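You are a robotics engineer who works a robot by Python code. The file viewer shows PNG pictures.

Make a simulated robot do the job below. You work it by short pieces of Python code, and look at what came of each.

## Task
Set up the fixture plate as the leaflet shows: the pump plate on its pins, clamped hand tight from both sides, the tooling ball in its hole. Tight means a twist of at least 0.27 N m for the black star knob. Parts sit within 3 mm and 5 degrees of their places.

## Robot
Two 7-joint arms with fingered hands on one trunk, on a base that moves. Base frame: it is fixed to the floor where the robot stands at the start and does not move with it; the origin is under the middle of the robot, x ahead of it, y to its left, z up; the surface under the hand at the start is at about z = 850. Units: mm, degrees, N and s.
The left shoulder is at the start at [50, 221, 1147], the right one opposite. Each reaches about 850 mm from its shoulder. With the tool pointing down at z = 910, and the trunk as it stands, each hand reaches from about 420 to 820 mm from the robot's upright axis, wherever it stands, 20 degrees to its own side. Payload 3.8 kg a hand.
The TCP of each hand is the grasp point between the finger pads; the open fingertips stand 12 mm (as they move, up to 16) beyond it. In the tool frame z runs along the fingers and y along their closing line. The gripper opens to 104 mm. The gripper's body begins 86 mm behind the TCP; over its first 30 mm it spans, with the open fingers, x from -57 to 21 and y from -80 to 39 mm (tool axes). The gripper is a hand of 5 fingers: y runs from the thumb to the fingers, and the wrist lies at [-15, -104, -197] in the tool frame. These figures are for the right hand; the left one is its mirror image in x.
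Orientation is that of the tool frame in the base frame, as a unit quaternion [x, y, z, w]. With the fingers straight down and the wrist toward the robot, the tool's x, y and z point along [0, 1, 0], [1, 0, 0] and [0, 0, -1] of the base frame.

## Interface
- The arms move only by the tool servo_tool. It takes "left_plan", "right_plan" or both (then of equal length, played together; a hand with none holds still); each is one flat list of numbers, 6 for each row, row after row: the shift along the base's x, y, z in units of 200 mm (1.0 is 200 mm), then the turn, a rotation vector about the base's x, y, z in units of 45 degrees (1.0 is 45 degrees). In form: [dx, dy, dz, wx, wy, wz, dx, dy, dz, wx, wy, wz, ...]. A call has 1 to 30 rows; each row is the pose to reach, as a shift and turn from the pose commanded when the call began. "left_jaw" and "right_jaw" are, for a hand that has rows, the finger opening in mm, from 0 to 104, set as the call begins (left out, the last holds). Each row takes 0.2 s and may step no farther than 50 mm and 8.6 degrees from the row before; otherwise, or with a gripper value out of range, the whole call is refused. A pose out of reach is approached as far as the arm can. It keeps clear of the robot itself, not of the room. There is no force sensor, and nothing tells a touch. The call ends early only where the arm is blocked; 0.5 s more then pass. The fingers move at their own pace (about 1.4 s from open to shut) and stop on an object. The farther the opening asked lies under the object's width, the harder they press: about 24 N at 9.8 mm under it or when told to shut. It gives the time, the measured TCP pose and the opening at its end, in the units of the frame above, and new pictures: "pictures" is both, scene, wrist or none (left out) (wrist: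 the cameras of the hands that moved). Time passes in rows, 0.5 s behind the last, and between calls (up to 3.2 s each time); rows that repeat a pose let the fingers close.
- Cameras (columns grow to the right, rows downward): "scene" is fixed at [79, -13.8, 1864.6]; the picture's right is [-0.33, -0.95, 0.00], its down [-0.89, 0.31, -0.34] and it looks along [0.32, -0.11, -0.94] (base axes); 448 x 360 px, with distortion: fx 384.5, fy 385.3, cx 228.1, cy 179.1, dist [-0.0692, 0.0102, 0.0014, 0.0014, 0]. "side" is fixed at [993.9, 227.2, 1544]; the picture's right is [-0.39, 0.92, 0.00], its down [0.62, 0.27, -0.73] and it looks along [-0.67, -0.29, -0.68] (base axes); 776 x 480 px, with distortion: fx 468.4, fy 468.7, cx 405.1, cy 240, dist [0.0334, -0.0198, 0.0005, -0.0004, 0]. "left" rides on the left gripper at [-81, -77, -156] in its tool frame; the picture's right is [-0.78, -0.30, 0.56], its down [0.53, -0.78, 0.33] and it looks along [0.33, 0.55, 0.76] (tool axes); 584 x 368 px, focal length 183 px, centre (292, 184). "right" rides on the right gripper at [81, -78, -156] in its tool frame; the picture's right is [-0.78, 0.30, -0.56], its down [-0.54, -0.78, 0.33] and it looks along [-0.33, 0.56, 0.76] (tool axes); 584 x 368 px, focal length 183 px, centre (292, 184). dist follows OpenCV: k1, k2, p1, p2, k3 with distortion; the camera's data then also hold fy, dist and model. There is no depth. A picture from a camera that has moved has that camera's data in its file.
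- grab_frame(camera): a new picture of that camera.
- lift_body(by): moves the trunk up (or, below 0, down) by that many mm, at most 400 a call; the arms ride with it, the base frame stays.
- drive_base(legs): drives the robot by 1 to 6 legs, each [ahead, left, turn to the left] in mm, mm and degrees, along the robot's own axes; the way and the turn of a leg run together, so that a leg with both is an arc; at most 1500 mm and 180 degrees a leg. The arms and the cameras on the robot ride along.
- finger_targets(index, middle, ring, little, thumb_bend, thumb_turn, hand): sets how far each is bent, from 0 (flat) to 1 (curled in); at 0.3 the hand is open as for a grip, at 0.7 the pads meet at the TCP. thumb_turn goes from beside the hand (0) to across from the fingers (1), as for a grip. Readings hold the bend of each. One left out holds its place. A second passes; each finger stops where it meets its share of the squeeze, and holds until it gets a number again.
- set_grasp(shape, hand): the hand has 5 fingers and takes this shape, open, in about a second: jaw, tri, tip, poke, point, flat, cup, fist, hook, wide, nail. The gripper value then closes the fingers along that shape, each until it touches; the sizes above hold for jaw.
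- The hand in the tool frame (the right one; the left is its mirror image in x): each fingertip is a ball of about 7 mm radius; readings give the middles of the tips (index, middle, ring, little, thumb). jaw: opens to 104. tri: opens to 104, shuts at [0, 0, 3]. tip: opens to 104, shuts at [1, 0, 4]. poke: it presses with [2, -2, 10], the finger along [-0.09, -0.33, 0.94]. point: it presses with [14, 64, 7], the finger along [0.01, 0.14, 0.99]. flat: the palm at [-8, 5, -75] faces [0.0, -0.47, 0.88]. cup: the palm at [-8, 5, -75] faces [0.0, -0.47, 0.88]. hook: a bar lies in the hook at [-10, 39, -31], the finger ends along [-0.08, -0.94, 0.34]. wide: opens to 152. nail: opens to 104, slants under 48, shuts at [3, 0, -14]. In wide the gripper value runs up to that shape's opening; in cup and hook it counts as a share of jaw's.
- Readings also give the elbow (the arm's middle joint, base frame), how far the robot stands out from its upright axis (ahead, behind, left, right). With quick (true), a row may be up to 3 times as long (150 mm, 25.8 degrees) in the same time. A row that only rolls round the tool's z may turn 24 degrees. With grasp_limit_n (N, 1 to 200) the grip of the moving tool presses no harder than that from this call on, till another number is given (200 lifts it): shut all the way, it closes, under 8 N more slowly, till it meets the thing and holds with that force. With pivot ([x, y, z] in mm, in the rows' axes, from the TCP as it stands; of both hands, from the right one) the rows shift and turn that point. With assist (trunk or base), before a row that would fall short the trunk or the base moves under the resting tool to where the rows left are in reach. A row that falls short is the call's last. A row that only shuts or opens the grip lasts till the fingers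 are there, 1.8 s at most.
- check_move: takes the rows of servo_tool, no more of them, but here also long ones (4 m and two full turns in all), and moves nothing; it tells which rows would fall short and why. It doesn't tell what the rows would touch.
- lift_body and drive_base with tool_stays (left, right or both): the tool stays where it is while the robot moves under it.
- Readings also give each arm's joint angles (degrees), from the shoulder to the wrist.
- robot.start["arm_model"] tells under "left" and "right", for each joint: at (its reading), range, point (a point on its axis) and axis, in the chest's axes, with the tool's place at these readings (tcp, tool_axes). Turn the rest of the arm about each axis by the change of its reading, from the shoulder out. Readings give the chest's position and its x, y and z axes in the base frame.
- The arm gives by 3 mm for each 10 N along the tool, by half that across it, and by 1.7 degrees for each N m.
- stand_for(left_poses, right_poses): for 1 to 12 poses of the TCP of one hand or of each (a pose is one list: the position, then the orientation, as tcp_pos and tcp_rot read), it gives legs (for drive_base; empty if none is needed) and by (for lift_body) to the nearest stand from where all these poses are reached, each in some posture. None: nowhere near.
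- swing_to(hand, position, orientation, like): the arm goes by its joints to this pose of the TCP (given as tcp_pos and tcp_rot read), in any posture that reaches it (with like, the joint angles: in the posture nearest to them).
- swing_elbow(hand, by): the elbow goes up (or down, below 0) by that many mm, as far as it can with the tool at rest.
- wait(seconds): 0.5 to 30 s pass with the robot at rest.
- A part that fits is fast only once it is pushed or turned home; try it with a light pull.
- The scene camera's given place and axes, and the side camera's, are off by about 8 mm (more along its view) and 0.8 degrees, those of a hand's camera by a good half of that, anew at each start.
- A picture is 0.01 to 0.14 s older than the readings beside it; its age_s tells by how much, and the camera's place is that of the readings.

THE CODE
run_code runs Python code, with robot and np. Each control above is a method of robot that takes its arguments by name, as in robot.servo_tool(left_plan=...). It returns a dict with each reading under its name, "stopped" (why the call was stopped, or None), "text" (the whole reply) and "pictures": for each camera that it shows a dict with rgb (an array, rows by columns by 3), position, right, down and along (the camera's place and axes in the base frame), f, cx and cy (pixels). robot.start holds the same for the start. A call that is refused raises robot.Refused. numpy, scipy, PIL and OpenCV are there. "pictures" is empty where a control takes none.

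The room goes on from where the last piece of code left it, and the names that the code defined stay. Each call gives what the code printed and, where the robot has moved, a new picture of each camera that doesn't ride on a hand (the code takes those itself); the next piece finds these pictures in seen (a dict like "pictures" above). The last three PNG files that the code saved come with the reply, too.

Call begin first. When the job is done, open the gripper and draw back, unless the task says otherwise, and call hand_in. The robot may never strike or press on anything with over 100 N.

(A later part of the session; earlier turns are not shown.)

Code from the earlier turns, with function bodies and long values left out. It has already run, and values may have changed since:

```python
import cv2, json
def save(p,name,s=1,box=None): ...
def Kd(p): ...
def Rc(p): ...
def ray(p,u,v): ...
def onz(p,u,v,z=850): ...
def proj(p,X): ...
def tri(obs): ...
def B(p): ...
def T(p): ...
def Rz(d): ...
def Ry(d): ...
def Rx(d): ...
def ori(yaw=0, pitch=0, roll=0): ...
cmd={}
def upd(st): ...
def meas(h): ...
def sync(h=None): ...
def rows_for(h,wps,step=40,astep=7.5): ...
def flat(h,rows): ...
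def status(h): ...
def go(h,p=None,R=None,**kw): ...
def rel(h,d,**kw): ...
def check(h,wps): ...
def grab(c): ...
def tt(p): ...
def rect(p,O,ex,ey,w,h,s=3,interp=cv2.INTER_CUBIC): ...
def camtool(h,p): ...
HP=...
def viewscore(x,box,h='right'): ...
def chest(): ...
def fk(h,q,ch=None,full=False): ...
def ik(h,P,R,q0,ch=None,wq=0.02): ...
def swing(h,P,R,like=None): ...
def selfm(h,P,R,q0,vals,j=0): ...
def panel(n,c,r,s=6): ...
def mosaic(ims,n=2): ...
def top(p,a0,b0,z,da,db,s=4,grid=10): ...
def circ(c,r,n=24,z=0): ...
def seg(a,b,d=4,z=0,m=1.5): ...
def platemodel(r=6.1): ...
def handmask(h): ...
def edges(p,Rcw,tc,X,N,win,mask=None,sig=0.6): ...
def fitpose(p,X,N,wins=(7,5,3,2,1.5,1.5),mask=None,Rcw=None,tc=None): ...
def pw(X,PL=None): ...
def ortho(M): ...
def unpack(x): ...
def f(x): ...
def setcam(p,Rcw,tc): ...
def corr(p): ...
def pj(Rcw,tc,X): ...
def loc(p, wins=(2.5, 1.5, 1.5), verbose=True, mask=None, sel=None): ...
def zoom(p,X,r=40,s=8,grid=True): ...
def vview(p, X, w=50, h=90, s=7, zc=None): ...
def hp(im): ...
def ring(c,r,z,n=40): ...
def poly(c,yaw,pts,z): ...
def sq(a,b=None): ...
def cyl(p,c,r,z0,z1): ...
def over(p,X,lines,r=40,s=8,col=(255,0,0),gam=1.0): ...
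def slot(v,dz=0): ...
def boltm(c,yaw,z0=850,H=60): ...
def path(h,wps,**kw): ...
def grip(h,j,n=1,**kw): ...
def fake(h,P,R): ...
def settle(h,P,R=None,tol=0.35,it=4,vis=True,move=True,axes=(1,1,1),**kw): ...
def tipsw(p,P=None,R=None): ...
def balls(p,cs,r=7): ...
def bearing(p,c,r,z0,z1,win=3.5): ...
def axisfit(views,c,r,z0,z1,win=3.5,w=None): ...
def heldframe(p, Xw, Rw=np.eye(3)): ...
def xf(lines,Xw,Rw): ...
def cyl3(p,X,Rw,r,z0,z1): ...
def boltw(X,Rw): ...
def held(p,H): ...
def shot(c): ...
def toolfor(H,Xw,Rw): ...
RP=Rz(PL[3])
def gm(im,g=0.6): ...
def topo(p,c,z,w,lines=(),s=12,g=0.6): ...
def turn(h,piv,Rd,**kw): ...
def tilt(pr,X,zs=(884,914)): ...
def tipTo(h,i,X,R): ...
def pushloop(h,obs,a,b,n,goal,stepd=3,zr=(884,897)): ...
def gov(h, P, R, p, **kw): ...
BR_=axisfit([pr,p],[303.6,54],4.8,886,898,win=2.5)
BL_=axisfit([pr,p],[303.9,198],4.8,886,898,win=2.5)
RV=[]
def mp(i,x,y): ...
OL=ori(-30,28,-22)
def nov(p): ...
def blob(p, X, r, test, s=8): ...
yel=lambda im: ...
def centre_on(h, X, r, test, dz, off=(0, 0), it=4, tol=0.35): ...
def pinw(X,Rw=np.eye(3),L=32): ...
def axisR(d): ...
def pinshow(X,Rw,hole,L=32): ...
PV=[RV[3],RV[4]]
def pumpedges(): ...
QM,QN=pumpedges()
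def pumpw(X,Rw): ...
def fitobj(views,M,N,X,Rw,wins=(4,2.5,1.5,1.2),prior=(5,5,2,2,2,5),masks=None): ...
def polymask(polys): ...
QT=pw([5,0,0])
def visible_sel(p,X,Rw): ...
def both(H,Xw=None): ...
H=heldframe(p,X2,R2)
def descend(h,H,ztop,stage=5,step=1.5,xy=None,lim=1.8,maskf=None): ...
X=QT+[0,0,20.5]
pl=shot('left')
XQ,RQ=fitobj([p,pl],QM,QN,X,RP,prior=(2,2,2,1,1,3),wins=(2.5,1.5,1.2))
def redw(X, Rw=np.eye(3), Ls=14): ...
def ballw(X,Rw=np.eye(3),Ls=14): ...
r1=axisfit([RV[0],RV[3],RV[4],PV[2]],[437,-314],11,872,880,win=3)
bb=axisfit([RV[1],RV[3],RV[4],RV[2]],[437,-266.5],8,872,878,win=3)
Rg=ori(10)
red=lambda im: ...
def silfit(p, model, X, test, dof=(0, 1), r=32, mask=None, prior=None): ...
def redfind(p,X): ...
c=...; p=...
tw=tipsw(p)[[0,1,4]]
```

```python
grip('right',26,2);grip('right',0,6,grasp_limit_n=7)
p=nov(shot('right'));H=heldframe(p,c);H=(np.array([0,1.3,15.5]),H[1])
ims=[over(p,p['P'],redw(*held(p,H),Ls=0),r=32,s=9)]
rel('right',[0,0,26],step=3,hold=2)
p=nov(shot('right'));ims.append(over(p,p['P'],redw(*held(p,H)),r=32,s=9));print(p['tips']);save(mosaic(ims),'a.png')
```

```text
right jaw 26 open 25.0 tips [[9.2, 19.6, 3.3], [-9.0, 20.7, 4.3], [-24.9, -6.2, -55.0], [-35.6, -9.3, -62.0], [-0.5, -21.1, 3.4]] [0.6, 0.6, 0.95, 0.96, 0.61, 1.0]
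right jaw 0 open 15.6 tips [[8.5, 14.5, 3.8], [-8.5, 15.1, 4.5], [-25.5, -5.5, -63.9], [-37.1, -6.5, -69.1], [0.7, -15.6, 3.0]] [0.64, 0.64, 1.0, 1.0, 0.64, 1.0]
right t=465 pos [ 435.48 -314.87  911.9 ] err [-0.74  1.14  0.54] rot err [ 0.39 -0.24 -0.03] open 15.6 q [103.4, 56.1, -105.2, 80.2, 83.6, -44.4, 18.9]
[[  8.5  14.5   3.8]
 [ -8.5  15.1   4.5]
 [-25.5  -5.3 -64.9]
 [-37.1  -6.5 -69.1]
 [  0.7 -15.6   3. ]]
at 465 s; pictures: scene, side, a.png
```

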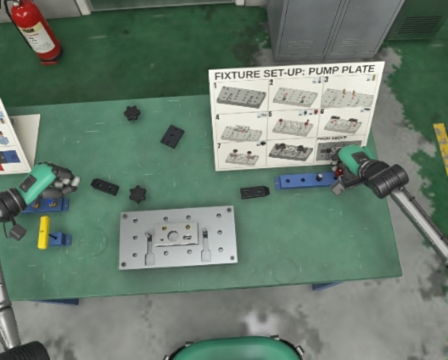

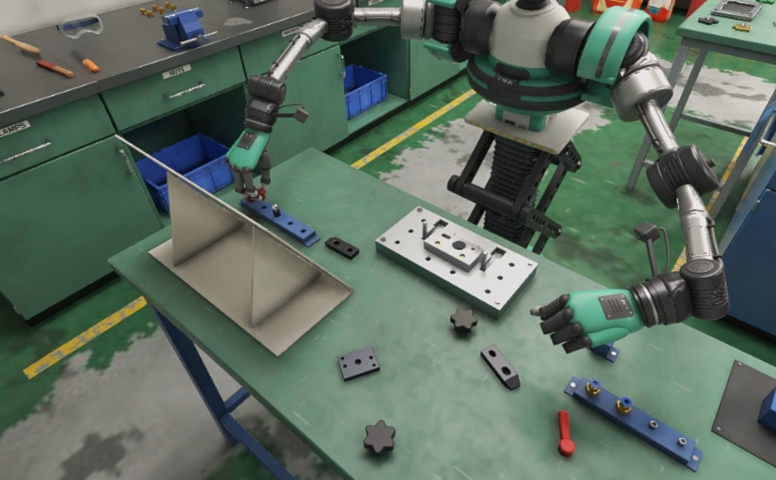

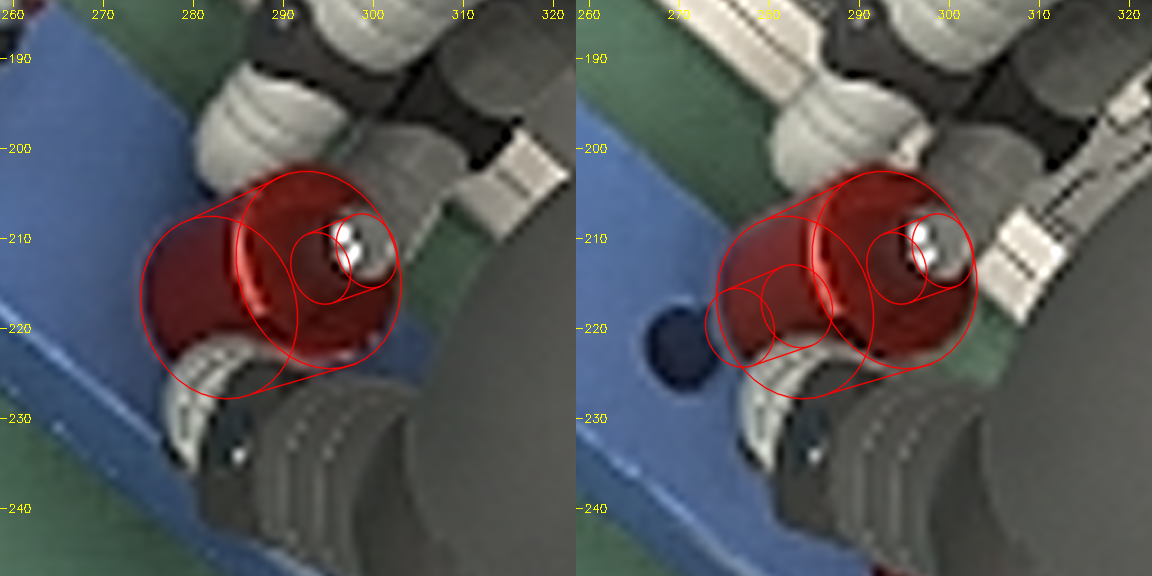

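```python
OCC=[np.vstack(pumpw(XQ,RQ)[:2])]+[np.vstack([ring(c,5,882),ring(c,5,926)]) for c in(BL_,BR_)]
_loc=loc
def loc(p,mask=None,extra=(),**kw):
    m=np.zeros((368,584),'u1')
    for O in list(OCC)+list(extra):
        c=(O-p['position'])@Rc(p)
        if c[:,2].min()<5: continue
        cv2.fillPoly(m,[cv2.convexHull(np.clip(proj(p,O),-3000,3000).astype('i4'))],1)
    m=cv2.dilate(m,np.ones((7,7),'u1'))==0
    return _loc(p,mask=m if mask is None else m&mask,**kw)
hole=pw([5,110,0]);Rg=ori(35)
H=(np.array([0.4,1.9,15.5]),Rg.T)
P,R=toolfor(H,hole+[0,0,21],np.eye(3))
path('right',[([437,-314,980],None),([330,0,980],Rg),([P[0],P[1],975],Rg),([P[0],P[1],940],Rg)],step=25)
go('right',P,R,step=6,hold=2)
p=settle('right',P,R,tol=0.5,it=3);pl=loc(shot('left'))
X,Rw=held(p,H);print(X,p['tips'])
def show(model,X,Rw,hole): return np.hstack([over(q,X+[0,0,4],lambda q:model(X,Rw)(q)+[ring(hole,5.9,hole[2])],r=32,s=10,gam=g) for q,g in[(p,1),(pl,.7)]]+[gm(vview(pl,[hole[0],hole[1],X[2]+2],w=50,h=64,s=10),.7)])
save(show(redw,X,Rw,hole),'a.png')
```

```text
right t=472 pos [302.22 235.63 941.6 ] err [-0.59  1.12  1.6 ] rot err [ 0.36 -0.01 -0.12] open 16.4 q [97.5, -8.1, -92.8, 69.2, 63.4, -60.9, 50.4]
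right t=473 pos [301.7  236.01 918.6 ] err [-1.11  1.5   0.33] rot err [ 0.29  0.14 -0.12] open 16.4 q [94.4, -8.4, -92.9, 68.4, 60.4, -60.0, 50.5]
settled right [302.86 234.23 918.03] e [-0.06  0.28  0.24] rot [ 0.04 -0.22 -0.03] it 3
loc left n 140 d [-0.6  -0.63  0.65 -0.06  0.08  0.03] vs cmd [-2.2   1.34 -1.75]
[304.13 235.64 902.52] [[  8.7  14.2   5. ]
 [ -9.5  13.5   3.8]
 [-24.5  -4.5 -64.9]
 [-37.1  -6.5 -69.1]
 [ -1.5 -16.3   3.3]]
at 475 s; pictures: scene, side, a.png
```

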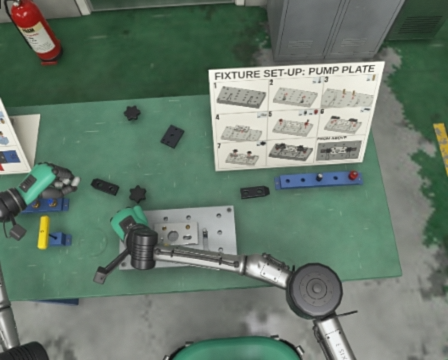

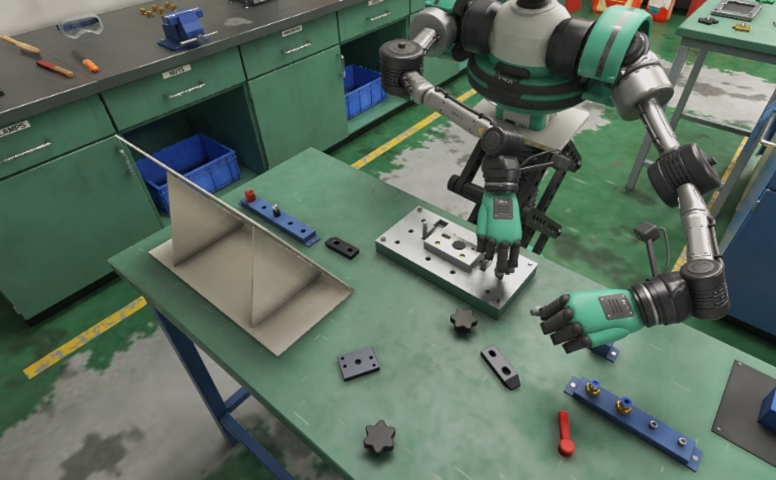

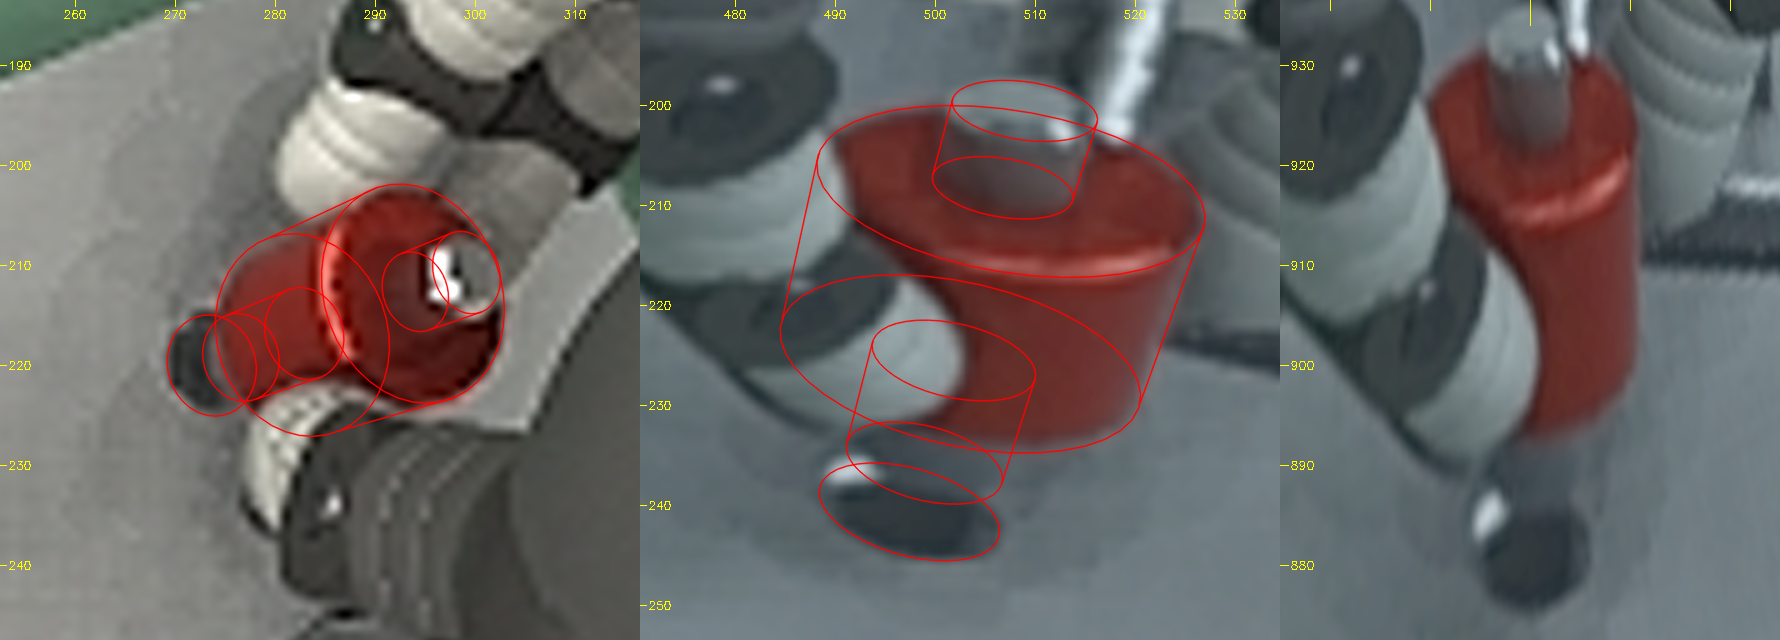

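```python
H=heldframe(p,X+[0,-0.3,0.3])
p=descend('right',H,881.0,stage=4,xy=hole);pl=loc(shot('left'))
X,Rw=held(p,H);save(show(redw,X,Rw,hole),'a.png')
```

```text
start [304.12 235.34 902.85]
  X [304.48 235.8  898.66] lag [ 0.35  0.18 -0.19] tips moved [0.  0.  0.  1.6 0.9 0.1]
  X [303.24 236.31 895.59] lag [-0.72  0.6   0.74] tips moved [0.  0.  0.  1.6 0.9 0.1]
  X [304.21 235.8  890.92] lag [-0.2   0.29  0.07] tips moved [0.  0.  0.  1.6 0.9 0.1]
  X [304.41 236.3  887.75] lag [0.04 0.71 0.91] tips moved [0.  0.  0.  1.6 0.9 0.1]
  X [304.18 236.31 883.18] lag [-0.06  0.93  0.34] tips moved [ 0.2  1.2 -1.3  1.7  0.7 -0.4]
  X [303.46 235.87 882.58] lag [-0.75  0.68  1.58] tips moved [ 0.2  1.2 -1.3  1.7  0.7 -0.4]
loc left n 101 d [-0.52 -0.69  0.58 -0.08  0.08 -0.  ] vs cmd [-2.34  1.31 -1.62]
at 481 s; pictures: scene, side, a.png
```

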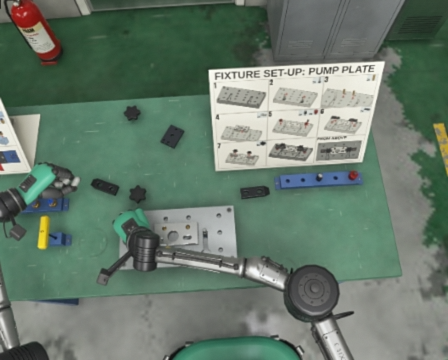

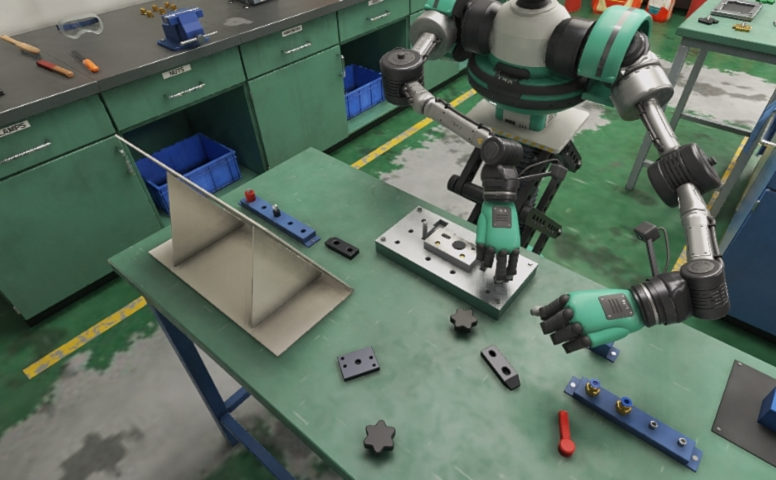

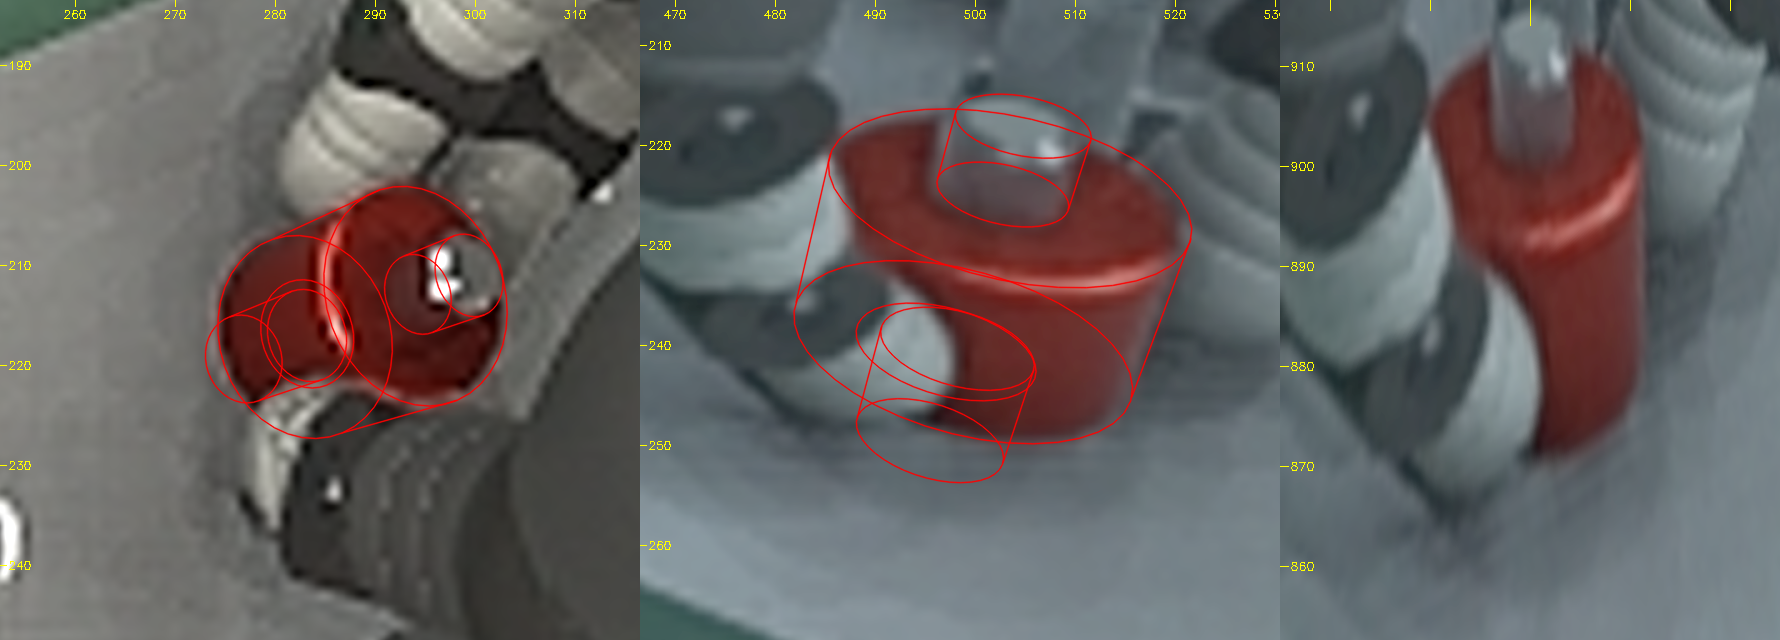

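```python
grip('right',26,3);grip('right',36,2)
rel('right',[0,0,25],step=8,quiet=True);rel('right',[0,0,60],step=25,quiet=True)
SUPL=hole.copy();OCC.append(np.vstack([ring(hole,11,882),ring(hole,11,905)]))
pl=loc(shot('left'));im0=over(pl,hole+[0,0,12],redw(hole,Ls=0),r=32,s=10,gam=.7)
Rg=ori(10)
path('right',[([330,0,985],Rg),([437,-360,985],Rg),([436,-361,925],Rg)],jaw=38,step=35,hold=2)
OL2=ori(-42,28,-22);Po=[335,175,985]
f_=fake('left',Po,OL2);print(f_['position'],proj(f_,pw([[5,-110,10],[50,-110,10]])),check('left',[([400,300,1000],OL),(Po,OL2)])[:60],(np.array(Po)+(HP*[-1,1,1])@OL2.T)[:,2].min())
path('left',[([400,300,1005],OL),(Po,OL2)])
def pickred(X0):
    p=nov(shot('right'));c=redfind(p,X0);print(c)
    rel('right',np.array([X0[0],X0[1],887.5])-Rg[:,1]*1.5-cmd['right'][0]-[0,1,0],step=8,hold=2)
    for i in range(4):
        p=nov(shot('right'));c=redfind(p,X0);e=c+[0,0,15.8]-p['R'][:,1]*1.5-p['P'];print(c,e)
        e[2]*=0.5
        if np.linalg.norm(e)<0.6: break
        rel('right',e*0.8,hold=2,quiet=True)
    return p,c
p,c=pickred([437.3,-360.6,870])
tw=tipsw(p)[[0,1,4]]
save(np.hstack([im0,over(p,c+[0,0,12],lambda q:redw(c,Ls=0)(q)+balls(q,tw),r=32,s=10)]),'a.png')
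```

```text
right jaw 26 open 23.7 tips [[8.7, 19.9, 4.7], [-9.0, 19.8, 3.8], [-24.8, -6.3, -55.7], [-36.7, -8.0, -61.9], [-1.2, -20.5, 3.5]] [0.6, 0.6, 0.96, 0.96, 0.61, 1.0]
right jaw 36 open 33.0 tips [[7.4, 24.9, 3.6], [-9.1, 25.2, 4.4], [-25.4, -8.1, -56.2], [-36.7, -8.0, -61.9], [-0.8, -26.5, 4.2]] [0.56, 0.56, 0.95, 0.96, 0.57, 1.0]
loc left n 190 d [-0.61 -0.64  0.68 -0.07  0.08  0.02] vs cmd [-2.31  1.3  -1.62]
right t=492 pos [ 437.17 -361.    924.4 ] err [ 1.17 -0.   -0.6 ] rot err [ 0.    0.   -0.01] open 34.8 q [86.8, 58.7, -79.4, 75.6, 79.4, -53.1, 8.0]
[ 213.98  262.08 1102.33] [[383.63 196.46]
 [356.95 193.05]] every row is in reach
left fingertips at the last pose, as n 941.4035153194452
left t=494 pos [332.52 175.03 984.2 ] err [-2.48  0.03 -0.8 ] rot err [ 0.3  -0.31  0.33] open 0.1 q [38.1, 55.1, -22.9, 99.8, 107.8, -53.3, -27.7]
[ 437.12 -361.02  870.  ]
right t=495 pos [ 435.81 -359.82  887.3 ] err [-0.01  2.04 -0.2 ] rot err [ 0.    0.   -0.01] open 34.8 q [84.8, 58.4, -82.5, 74.6, 79.5, -48.1, 8.2]
[ 436.63 -359.36  870.  ] [-0.66  0.2  -1.5 ]
[ 436.61 -360.32  870.  ] [-0.28  0.08 -0.6 ]
at 496 s; pictures: scene, side, a.png
```

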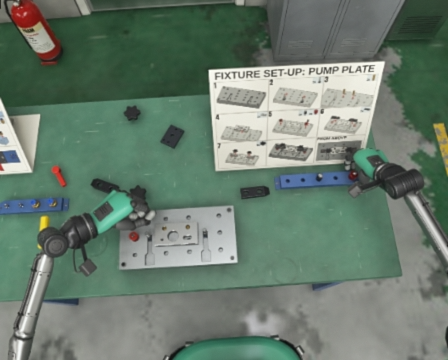

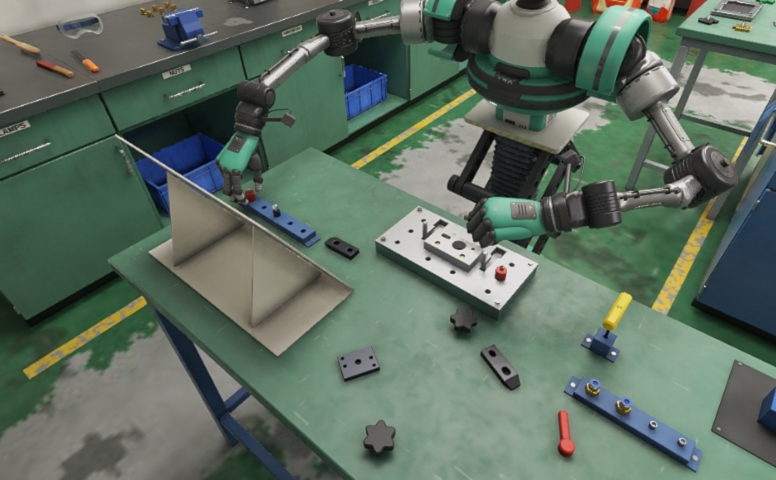

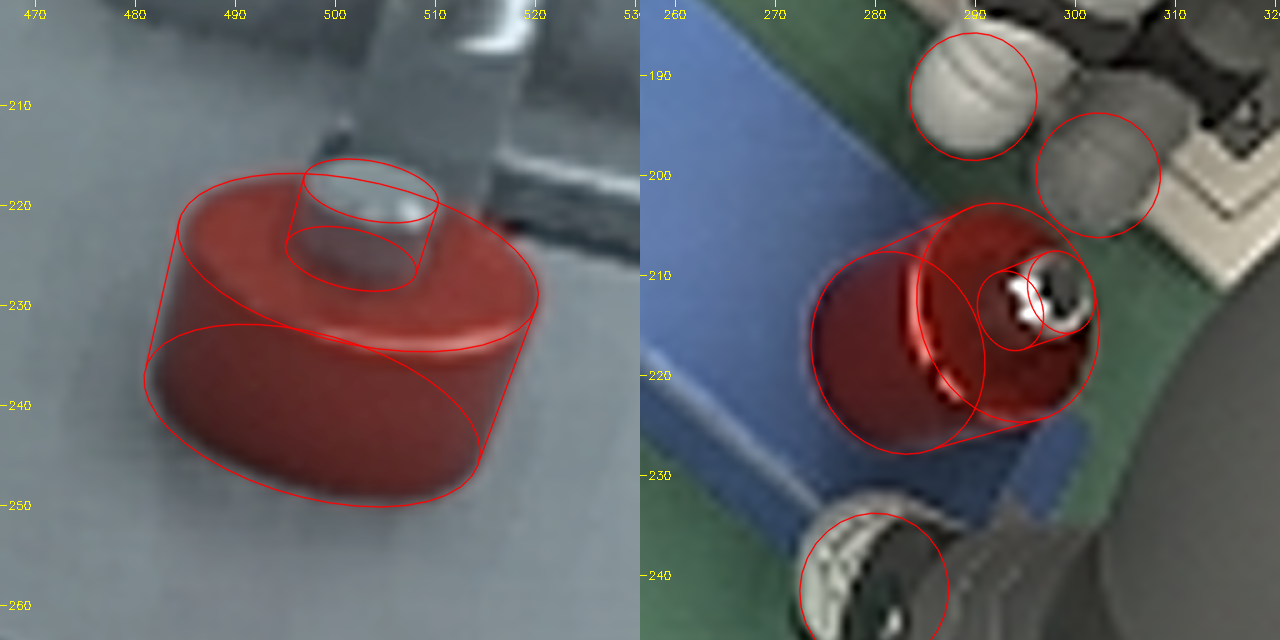

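```python
grip('right',26,2);grip('right',0,6,grasp_limit_n=7)
rel('right',[0,0,26],step=3,hold=2)
hole=pw([5,-110,0]);Rg=ori(25)
H=(np.array([0.2,1.7,15.7]),Rg.T)
P,R=toolfor(H,hole+[0,0,20],np.eye(3))
path('right',[([437,-360,965],None),([330,-80,965],Rg),([P[0],P[1],960],Rg),([P[0],P[1],940],Rg)],step=25)
go('right',P,R,step=6,hold=2)
p=settle('right',P,R,tol=0.5,it=3);pl=loc(shot('left'))
X,Rw=held(p,H);print(X,p['tips'])
save(show(redw,X,Rw,hole),'a.png')
```

```text
right jaw 26 open 25.0 tips [[9.7, 20.3, 4.7], [-9.2, 20.2, 3.7], [-25.4, -8.1, -56.2], [-35.8, -8.2, -62.3], [0.1, -20.4, 2.6]] [0.6, 0.6, 0.95, 0.96, 0.6, 1.0]
right jaw 0 open 16.9 tips [[9.0, 14.5, 4.1], [-9.0, 13.9, 4.1], [-24.5, -5.4, -64.2], [-36.4, -5.8, -70.0], [0.8, -16.2, 3.6]] [0.64, 0.65, 1.0, 1.0, 0.63, 1.0]
right t=501 pos [ 435.19 -359.47  913.6 ] err [-0.11  2.22  0.7 ] rot err [ 0.    0.   -0.01] open 16.9 q [86.7, 59.1, -81.1, 75.9, 79.7, -51.4, 8.3]
right t=506 pos [302.59  16.88 940.9 ] err [0.52 1.85 0.9 ] rot err [ 0.    0.   -0.09] open 15.7 q [92.0, 31.6, -86.7, 107.5, 55.7, -69.1, 55.9]
right t=507 pos [301.32  15.49 917.8 ] err [-0.76  0.46  0.33] rot err [ 0.    0.   -0.09] open 16.5 q [89.8, 31.9, -87.9, 107.2, 53.0, -67.4, 56.3]
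settled right [302.05  14.88 917.  ] e [0.03 0.15 0.47] rot [ 0.01  0.02 -0.05] it 2
loc left n 291 d [ 1.13 -1.14  0.07 -0.12 -0.1   0.21] vs cmd [-3.28  1.37 -1.93]
[303.51  15.78 901.3 ] [[  7.9  14.4   3.9]
 [ -9.8  13.7   2.7]
 [-25.3  -4.1 -65.7]
 [-37.2  -6.5 -71.2]
 [  0.2 -16.    2.4]]
at 508 s; pictures: scene, side, a.png
```

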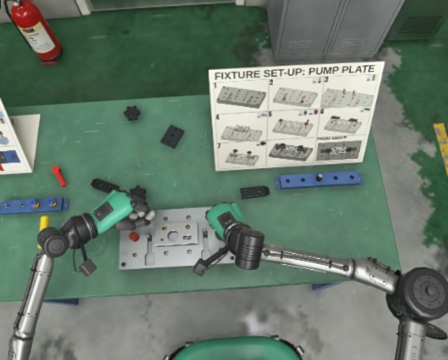

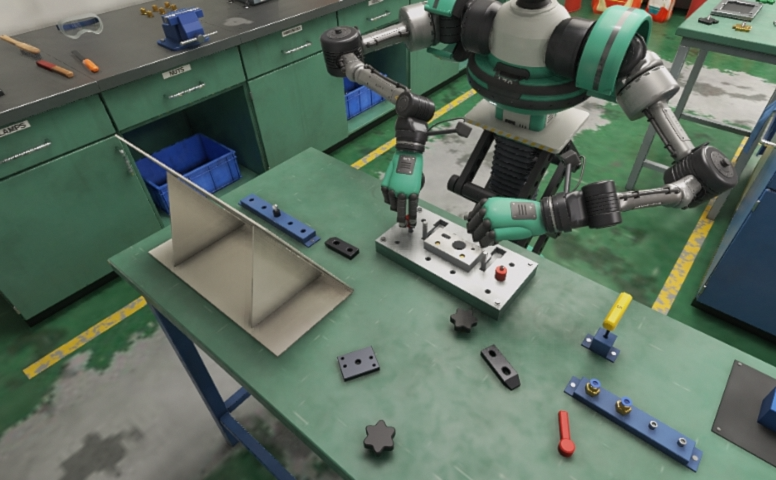

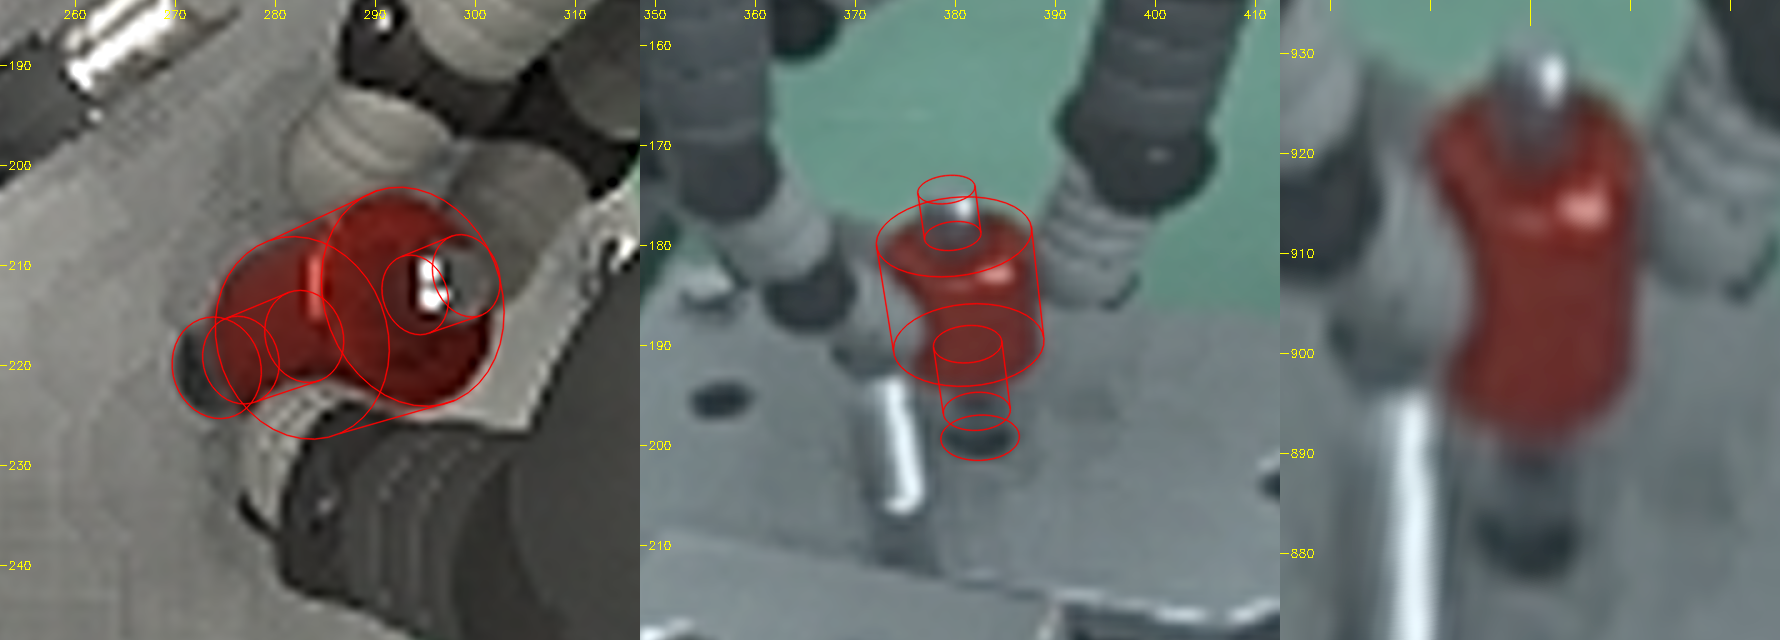

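```python
H=heldframe(p,X+[-0.3,0,-0.8])
p=descend('right',H,880.8,stage=4,xy=hole);pl=loc(shot('left'))
X,Rw=held(p,H);save(show(redw,X,Rw,hole),'a.png')
```

```text
start [303.22  15.77 900.5 ]
  X [304.2   15.69 896.9 ] lag [ 0.82 -0.16  0.4 ] tips moved [0. 0. 0. 0. 0. 0.]
  X [303.06  16.31 892.94] lag [0.01 0.34 0.44] tips moved [0. 0. 0. 0. 0. 0.]
  X [303.8   16.16 888.87] lag [0.52 0.38 0.37] tips moved [0. 0. 0. 0. 0. 0.]
  X [303.65  15.9  883.84] lag [ 0.5   0.23 -0.66] tips moved [ 1.4 -0.5 -0.1  0.   0.   0. ]
  X [303.76  15.65 882.21] lag [ 0.63 -0.03  1.4 ] tips moved [ 0.3 -0.6  0.6 -0.2  0.2 -0.5]
loc left n 260 d [ 1.13 -1.05  0.14 -0.13 -0.08  0.09] vs cmd [-3.76  1.32 -1.56]
at 513 s; pictures: scene, side, a.png
```

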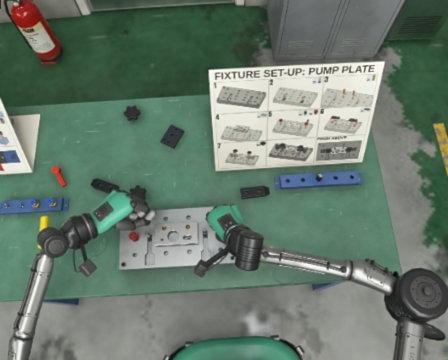

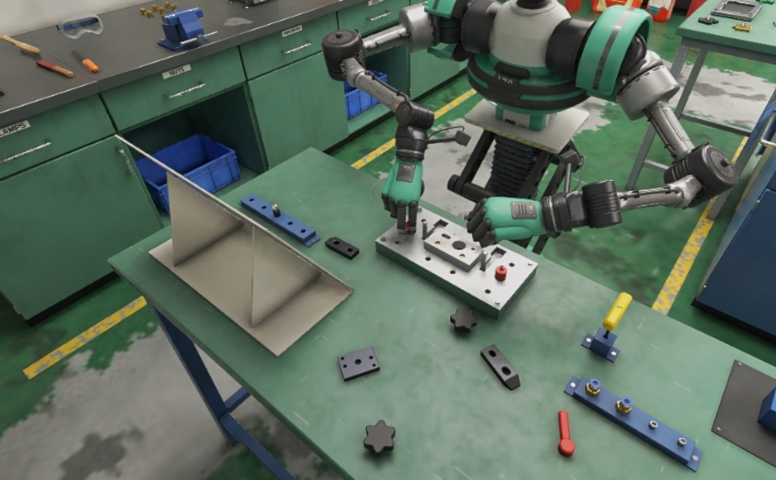

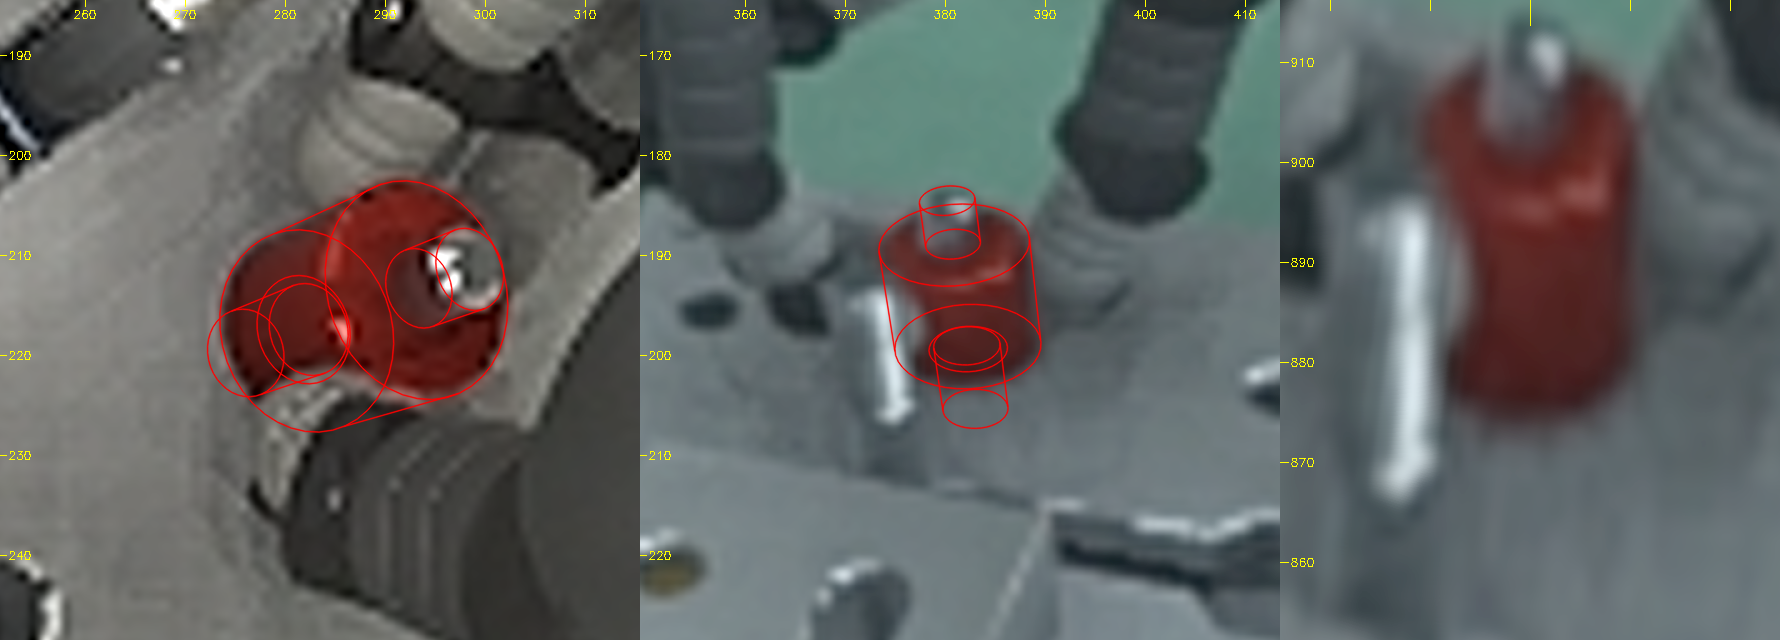

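```python
grip('right',26,3);grip('right',36,2)
rel('right',[0,0,25],step=8,quiet=True);rel('right',[0,0,45],step=25,quiet=True)
SUPR=hole.copy();OCC.append(np.vstack([ring(hole,11,882),ring(hole,11,905)]))
Rg=ori(15)
go('right',[420,-250,965],Rg)
upd(robot.set_grasp(shape='tip',hand='right'))
go('right',[436.5,-267.5,925],Rg,jaw=30,step=20,hold=6)
p=nov(shot('right'));print(p['tips'])
nb=lambda im:~((im[...,2]>im[...,0]+22)&(im[...,2]>70))&~((im[...,1]>im[...,0]+15)&(im[...,1]>im[...,2]+8)&(im[...,1]>70))
c=np.array([437.0,-266.2,870])
ims=[over(p,c+[0,0,12],ballw(c,Ls=0),r=28,s=12)]
rel('right',[0,0,-41],step=8,hold=2)
p=nov(shot('right'));tw=tipsw(p)[[0,4]]
ims.append(over(p,c+[0,0,12],lambda q:ballw(c,Ls=0)(q)+balls(q,tw),r=28,s=12));save(mosaic(ims),'a.png');print(p['P'])
```

```text
right jaw 26 open 26.9 tips [[9.2, 19.9, 3.2], [-8.5, 18.6, 3.8], [-24.9, -5.8, -56.5], [-36.7, -8.0, -64.5], [0.5, -21.7, 2.7]] [0.6, 0.61, 0.96, 0.97, 0.59, 1.0]
right jaw 36 open 36.9 tips [[9.1, 25.7, 3.8], [-9.1, 24.8, 3.6], [-25.1, -7.1, -55.7], [-35.4, -8.0, -62.0], [-0.2, -25.4, 3.2]] [0.56, 0.56, 0.95, 0.96, 0.56, 1.0]
right t=520 pos [ 418.16 -246.41  965.2 ] err [-1.84  3.59  0.2 ] rot err [ 0.1  -0.06  0.01] open 36.4 q [92.0, 54.7, -81.2, 88.3, 74.0, -59.0, 21.3]
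right t=523 pos [ 436.3  -266.18  924.2 ] err [-0.2   1.32 -0.8 ] rot err [ 0.1  -0.06  0.01] open 30.3 q [87.9, 53.1, -81.4, 82.1, 74.1, -54.0, 16.9]
[[  0.4  21.    3.8]
 [ -8.3  -4.5 -47.4]
 [-25.1  -7.1 -55.7]
 [-35.4  -8.  -62. ]
 [ -0.5 -23.    3.1]]
right t=524 pos [ 435.43 -267.15  884.6 ] err [-1.07  0.35  0.6 ] rot err [ 0.04 -0.16  0.18] open 29.7 q [83.8, 52.5, -82.1, 80.9, 71.9, -49.7, 17.3]
[ 435.43 -267.15  884.6 ]
at 525 s; pictures: scene, side, a.png
```

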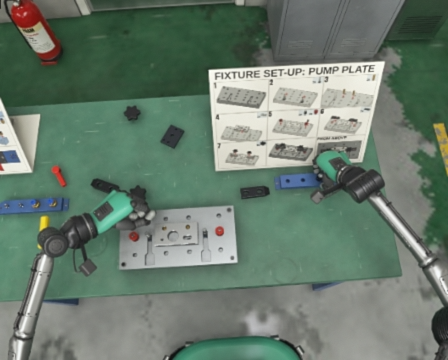

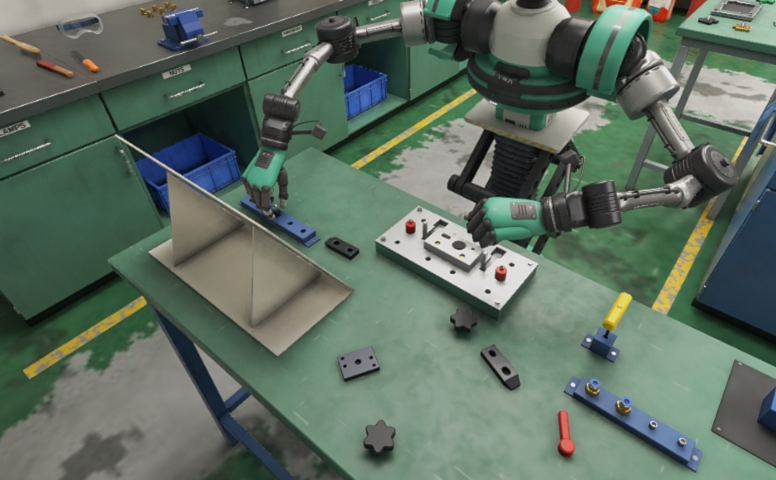

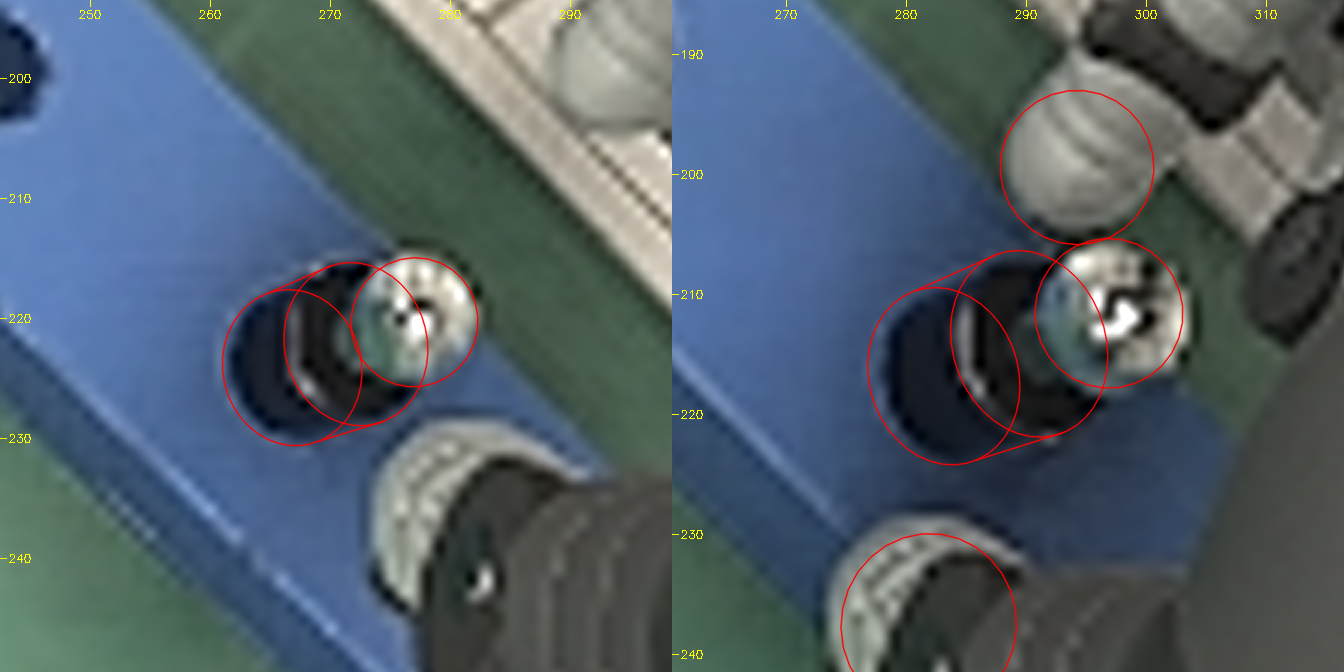

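```python
rel('right',[1.7,0.8,-0.6],hold=3)
p=nov(shot('right'));H=(np.array([0,-0.2,12.7]),Rg.T)
ims=[over(p,p['P'],ballw(*held(p,H),Ls=0),r=28,s=10)]
grip('right',20,2);grip('right',0,6,grasp_limit_n=7)
p=nov(shot('right'));ims.append(over(p,p['P'],ballw(*held(p,H),Ls=0),r=28,s=10))
rel('right',[0,0,26],step=3,hold=2)
p=nov(shot('right'));ims.append(over(p,p['P'],ballw(*held(p,H)),r=28,s=10));print(p['tips']);save(mosaic(ims,3),'a.png')
```

```text
right t=525 pos [ 437.5 -264.5  883.7] err [-0.7  2.2  0.3] rot err [ 0.1  -0.06  0.01] open 29.7 q [83.8, 51.8, -82.0, 79.9, 72.1, -49.7, 16.9]
right jaw 20 open 20.8 tips [[1.0, 15.1, 3.8], [-8.3, -4.5, -47.4], [-25.1, -7.1, -55.7], [-36.0, -7.9, -62.2], [0.0, -17.1, 3.2]] [0.63, 0.93, 0.95, 0.96, 0.62, 1.0]
right jaw 0 open 13.0 tips [[0.7, 11.7, 4.0], [-8.5, -2.9, -58.1], [-24.9, -5.5, -63.6], [-36.9, -6.3, -69.2], [-0.6, -13.8, 2.4]] [0.66, 1.0, 1.0, 1.0, 0.65, 1.0]
right t=531 pos [ 440.37 -264.75  910.9 ] err [2.17 1.95 1.5 ] rot err [ 0.1  -0.06  0.01] open 12.9 q [87.9, 52.4, -83.2, 80.8, 74.3, -52.1, 16.8]
[[  0.7  11.7   4. ]
 [ -8.7  -3.6 -59.3]
 [-24.8  -5.  -64.9]
 [-36.9  -6.3 -69.2]
 [ -0.6 -13.8   2.4]]
at 531 s; pictures: scene, side, a.png
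```

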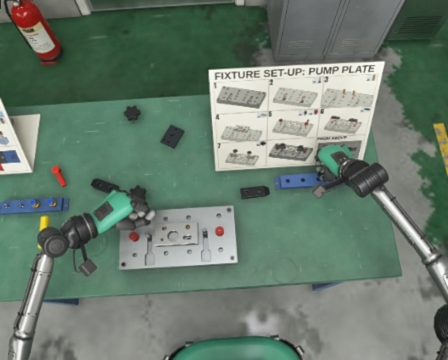

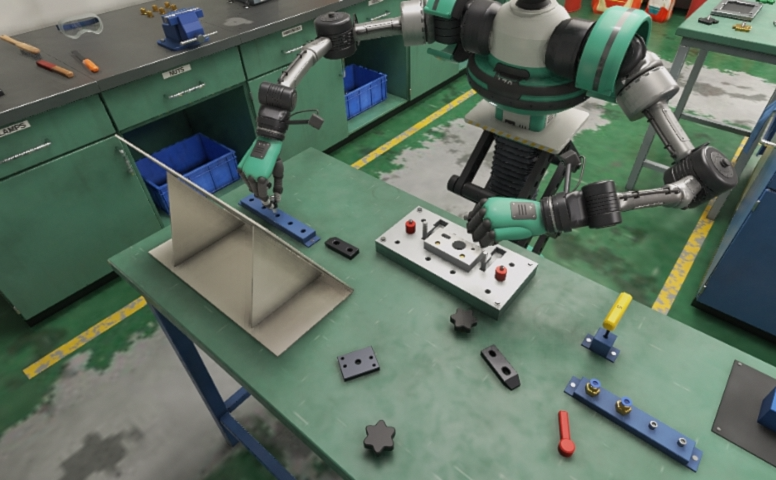

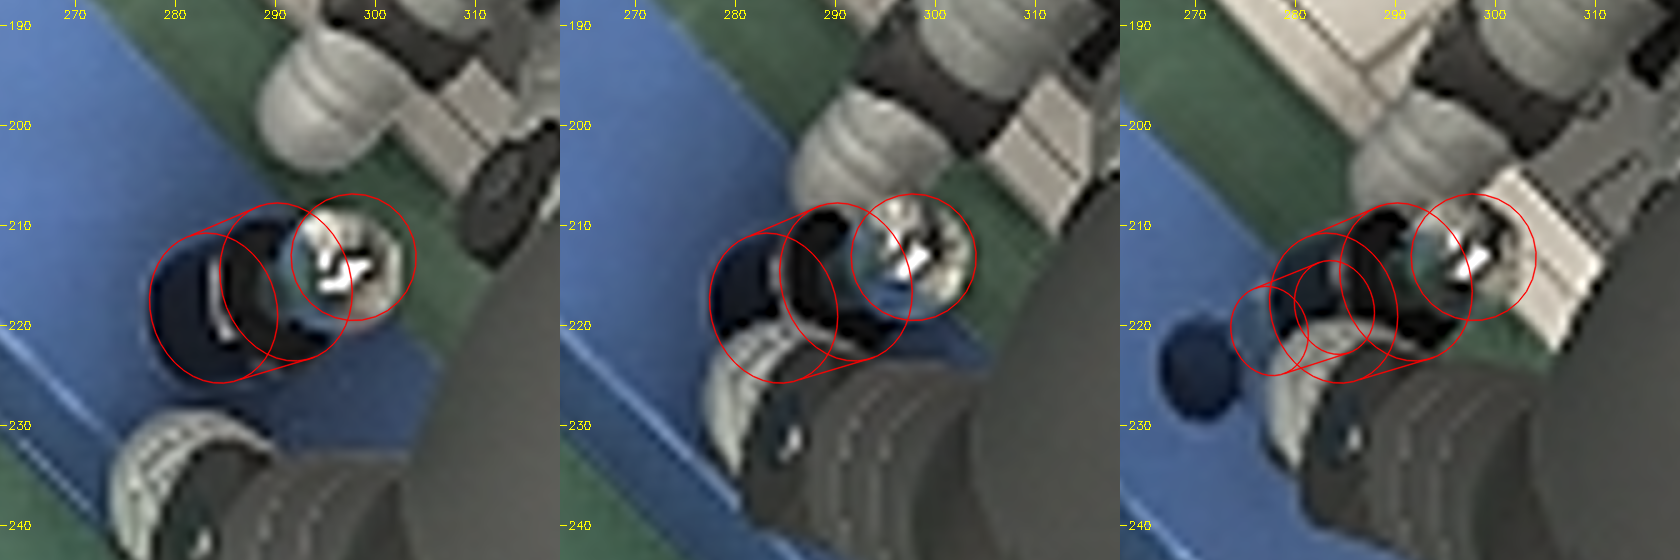

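```python
hole=pw([50,-110,0]);Rg=ori(50)
H=(np.array([0,-0.4,13.2]),Rg.T)
P,R=toolfor(H,hole+[0,0,20],np.eye(3))
print(check('right',[([437,-265,965],None),([P[0],P[1],960],Rg),(P-[0,0,20],Rg)])[:80])
go('left',[372,185,975],OL2)
path('right',[([437,-265,965],None),([370,-80,965],Rg),([P[0],P[1],960],Rg),([P[0],P[1],940],Rg)],step=22,astep=4)
go('right',P,R,step=6,hold=2)
p=settle('right',P,R,tol=0.5,it=3);pl=loc(shot('left'))
X,Rw=held(p,H);print(X,p['tips'])
save(show(ballw,X,Rw,hole),'a.png')
```

```text
every row is in reach
right fingertips at the last pose, as now bent (base frame
left t=532 pos [368.25 185.77 975.1 ] err [-3.75  0.77  0.1 ] rot err [ 0.1  -0.17  0.27] open 0.1 q [44.6, 48.9, -25.2, 88.7, 107.0, -57.8, -32.4]
right t=536 pos [348.6   15.63 941.3 ] err [-0.19 -0.48  1.3 ] rot err [ 0.27  0.18 -0.04] open 12.9 q [91.4, 30.2, -84.2, 91.2, 77.1, -56.3, 12.9]
right t=538 pos [348.38  16.81 915.6 ] err [-0.41  0.7   0.63] rot err [0.16 0.2  0.06] open 11.0 q [88.8, 30.0, -85.1, 90.5, 75.0, -54.0, 12.6]
settled right [348.79  15.55 915.44] e [-0.    0.56 -0.47] rot [-0.13  0.29 -0.03] it 3
loc left n 293 d [-0.85 -0.03 -0.08 -0.09  0.04 -0.09] vs cmd [-2.51  0.69 -0.58]
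[348.6   15.28 902.24] [[  1.1  12.3   3.6]
 [ -8.7  -3.6 -59.3]
 [-24.3  -4.1 -64.9]
 [-36.9  -6.3 -69.2]
 [  0.1 -14.4   4.2]]
at 540 s; pictures: scene, side, a.png
```

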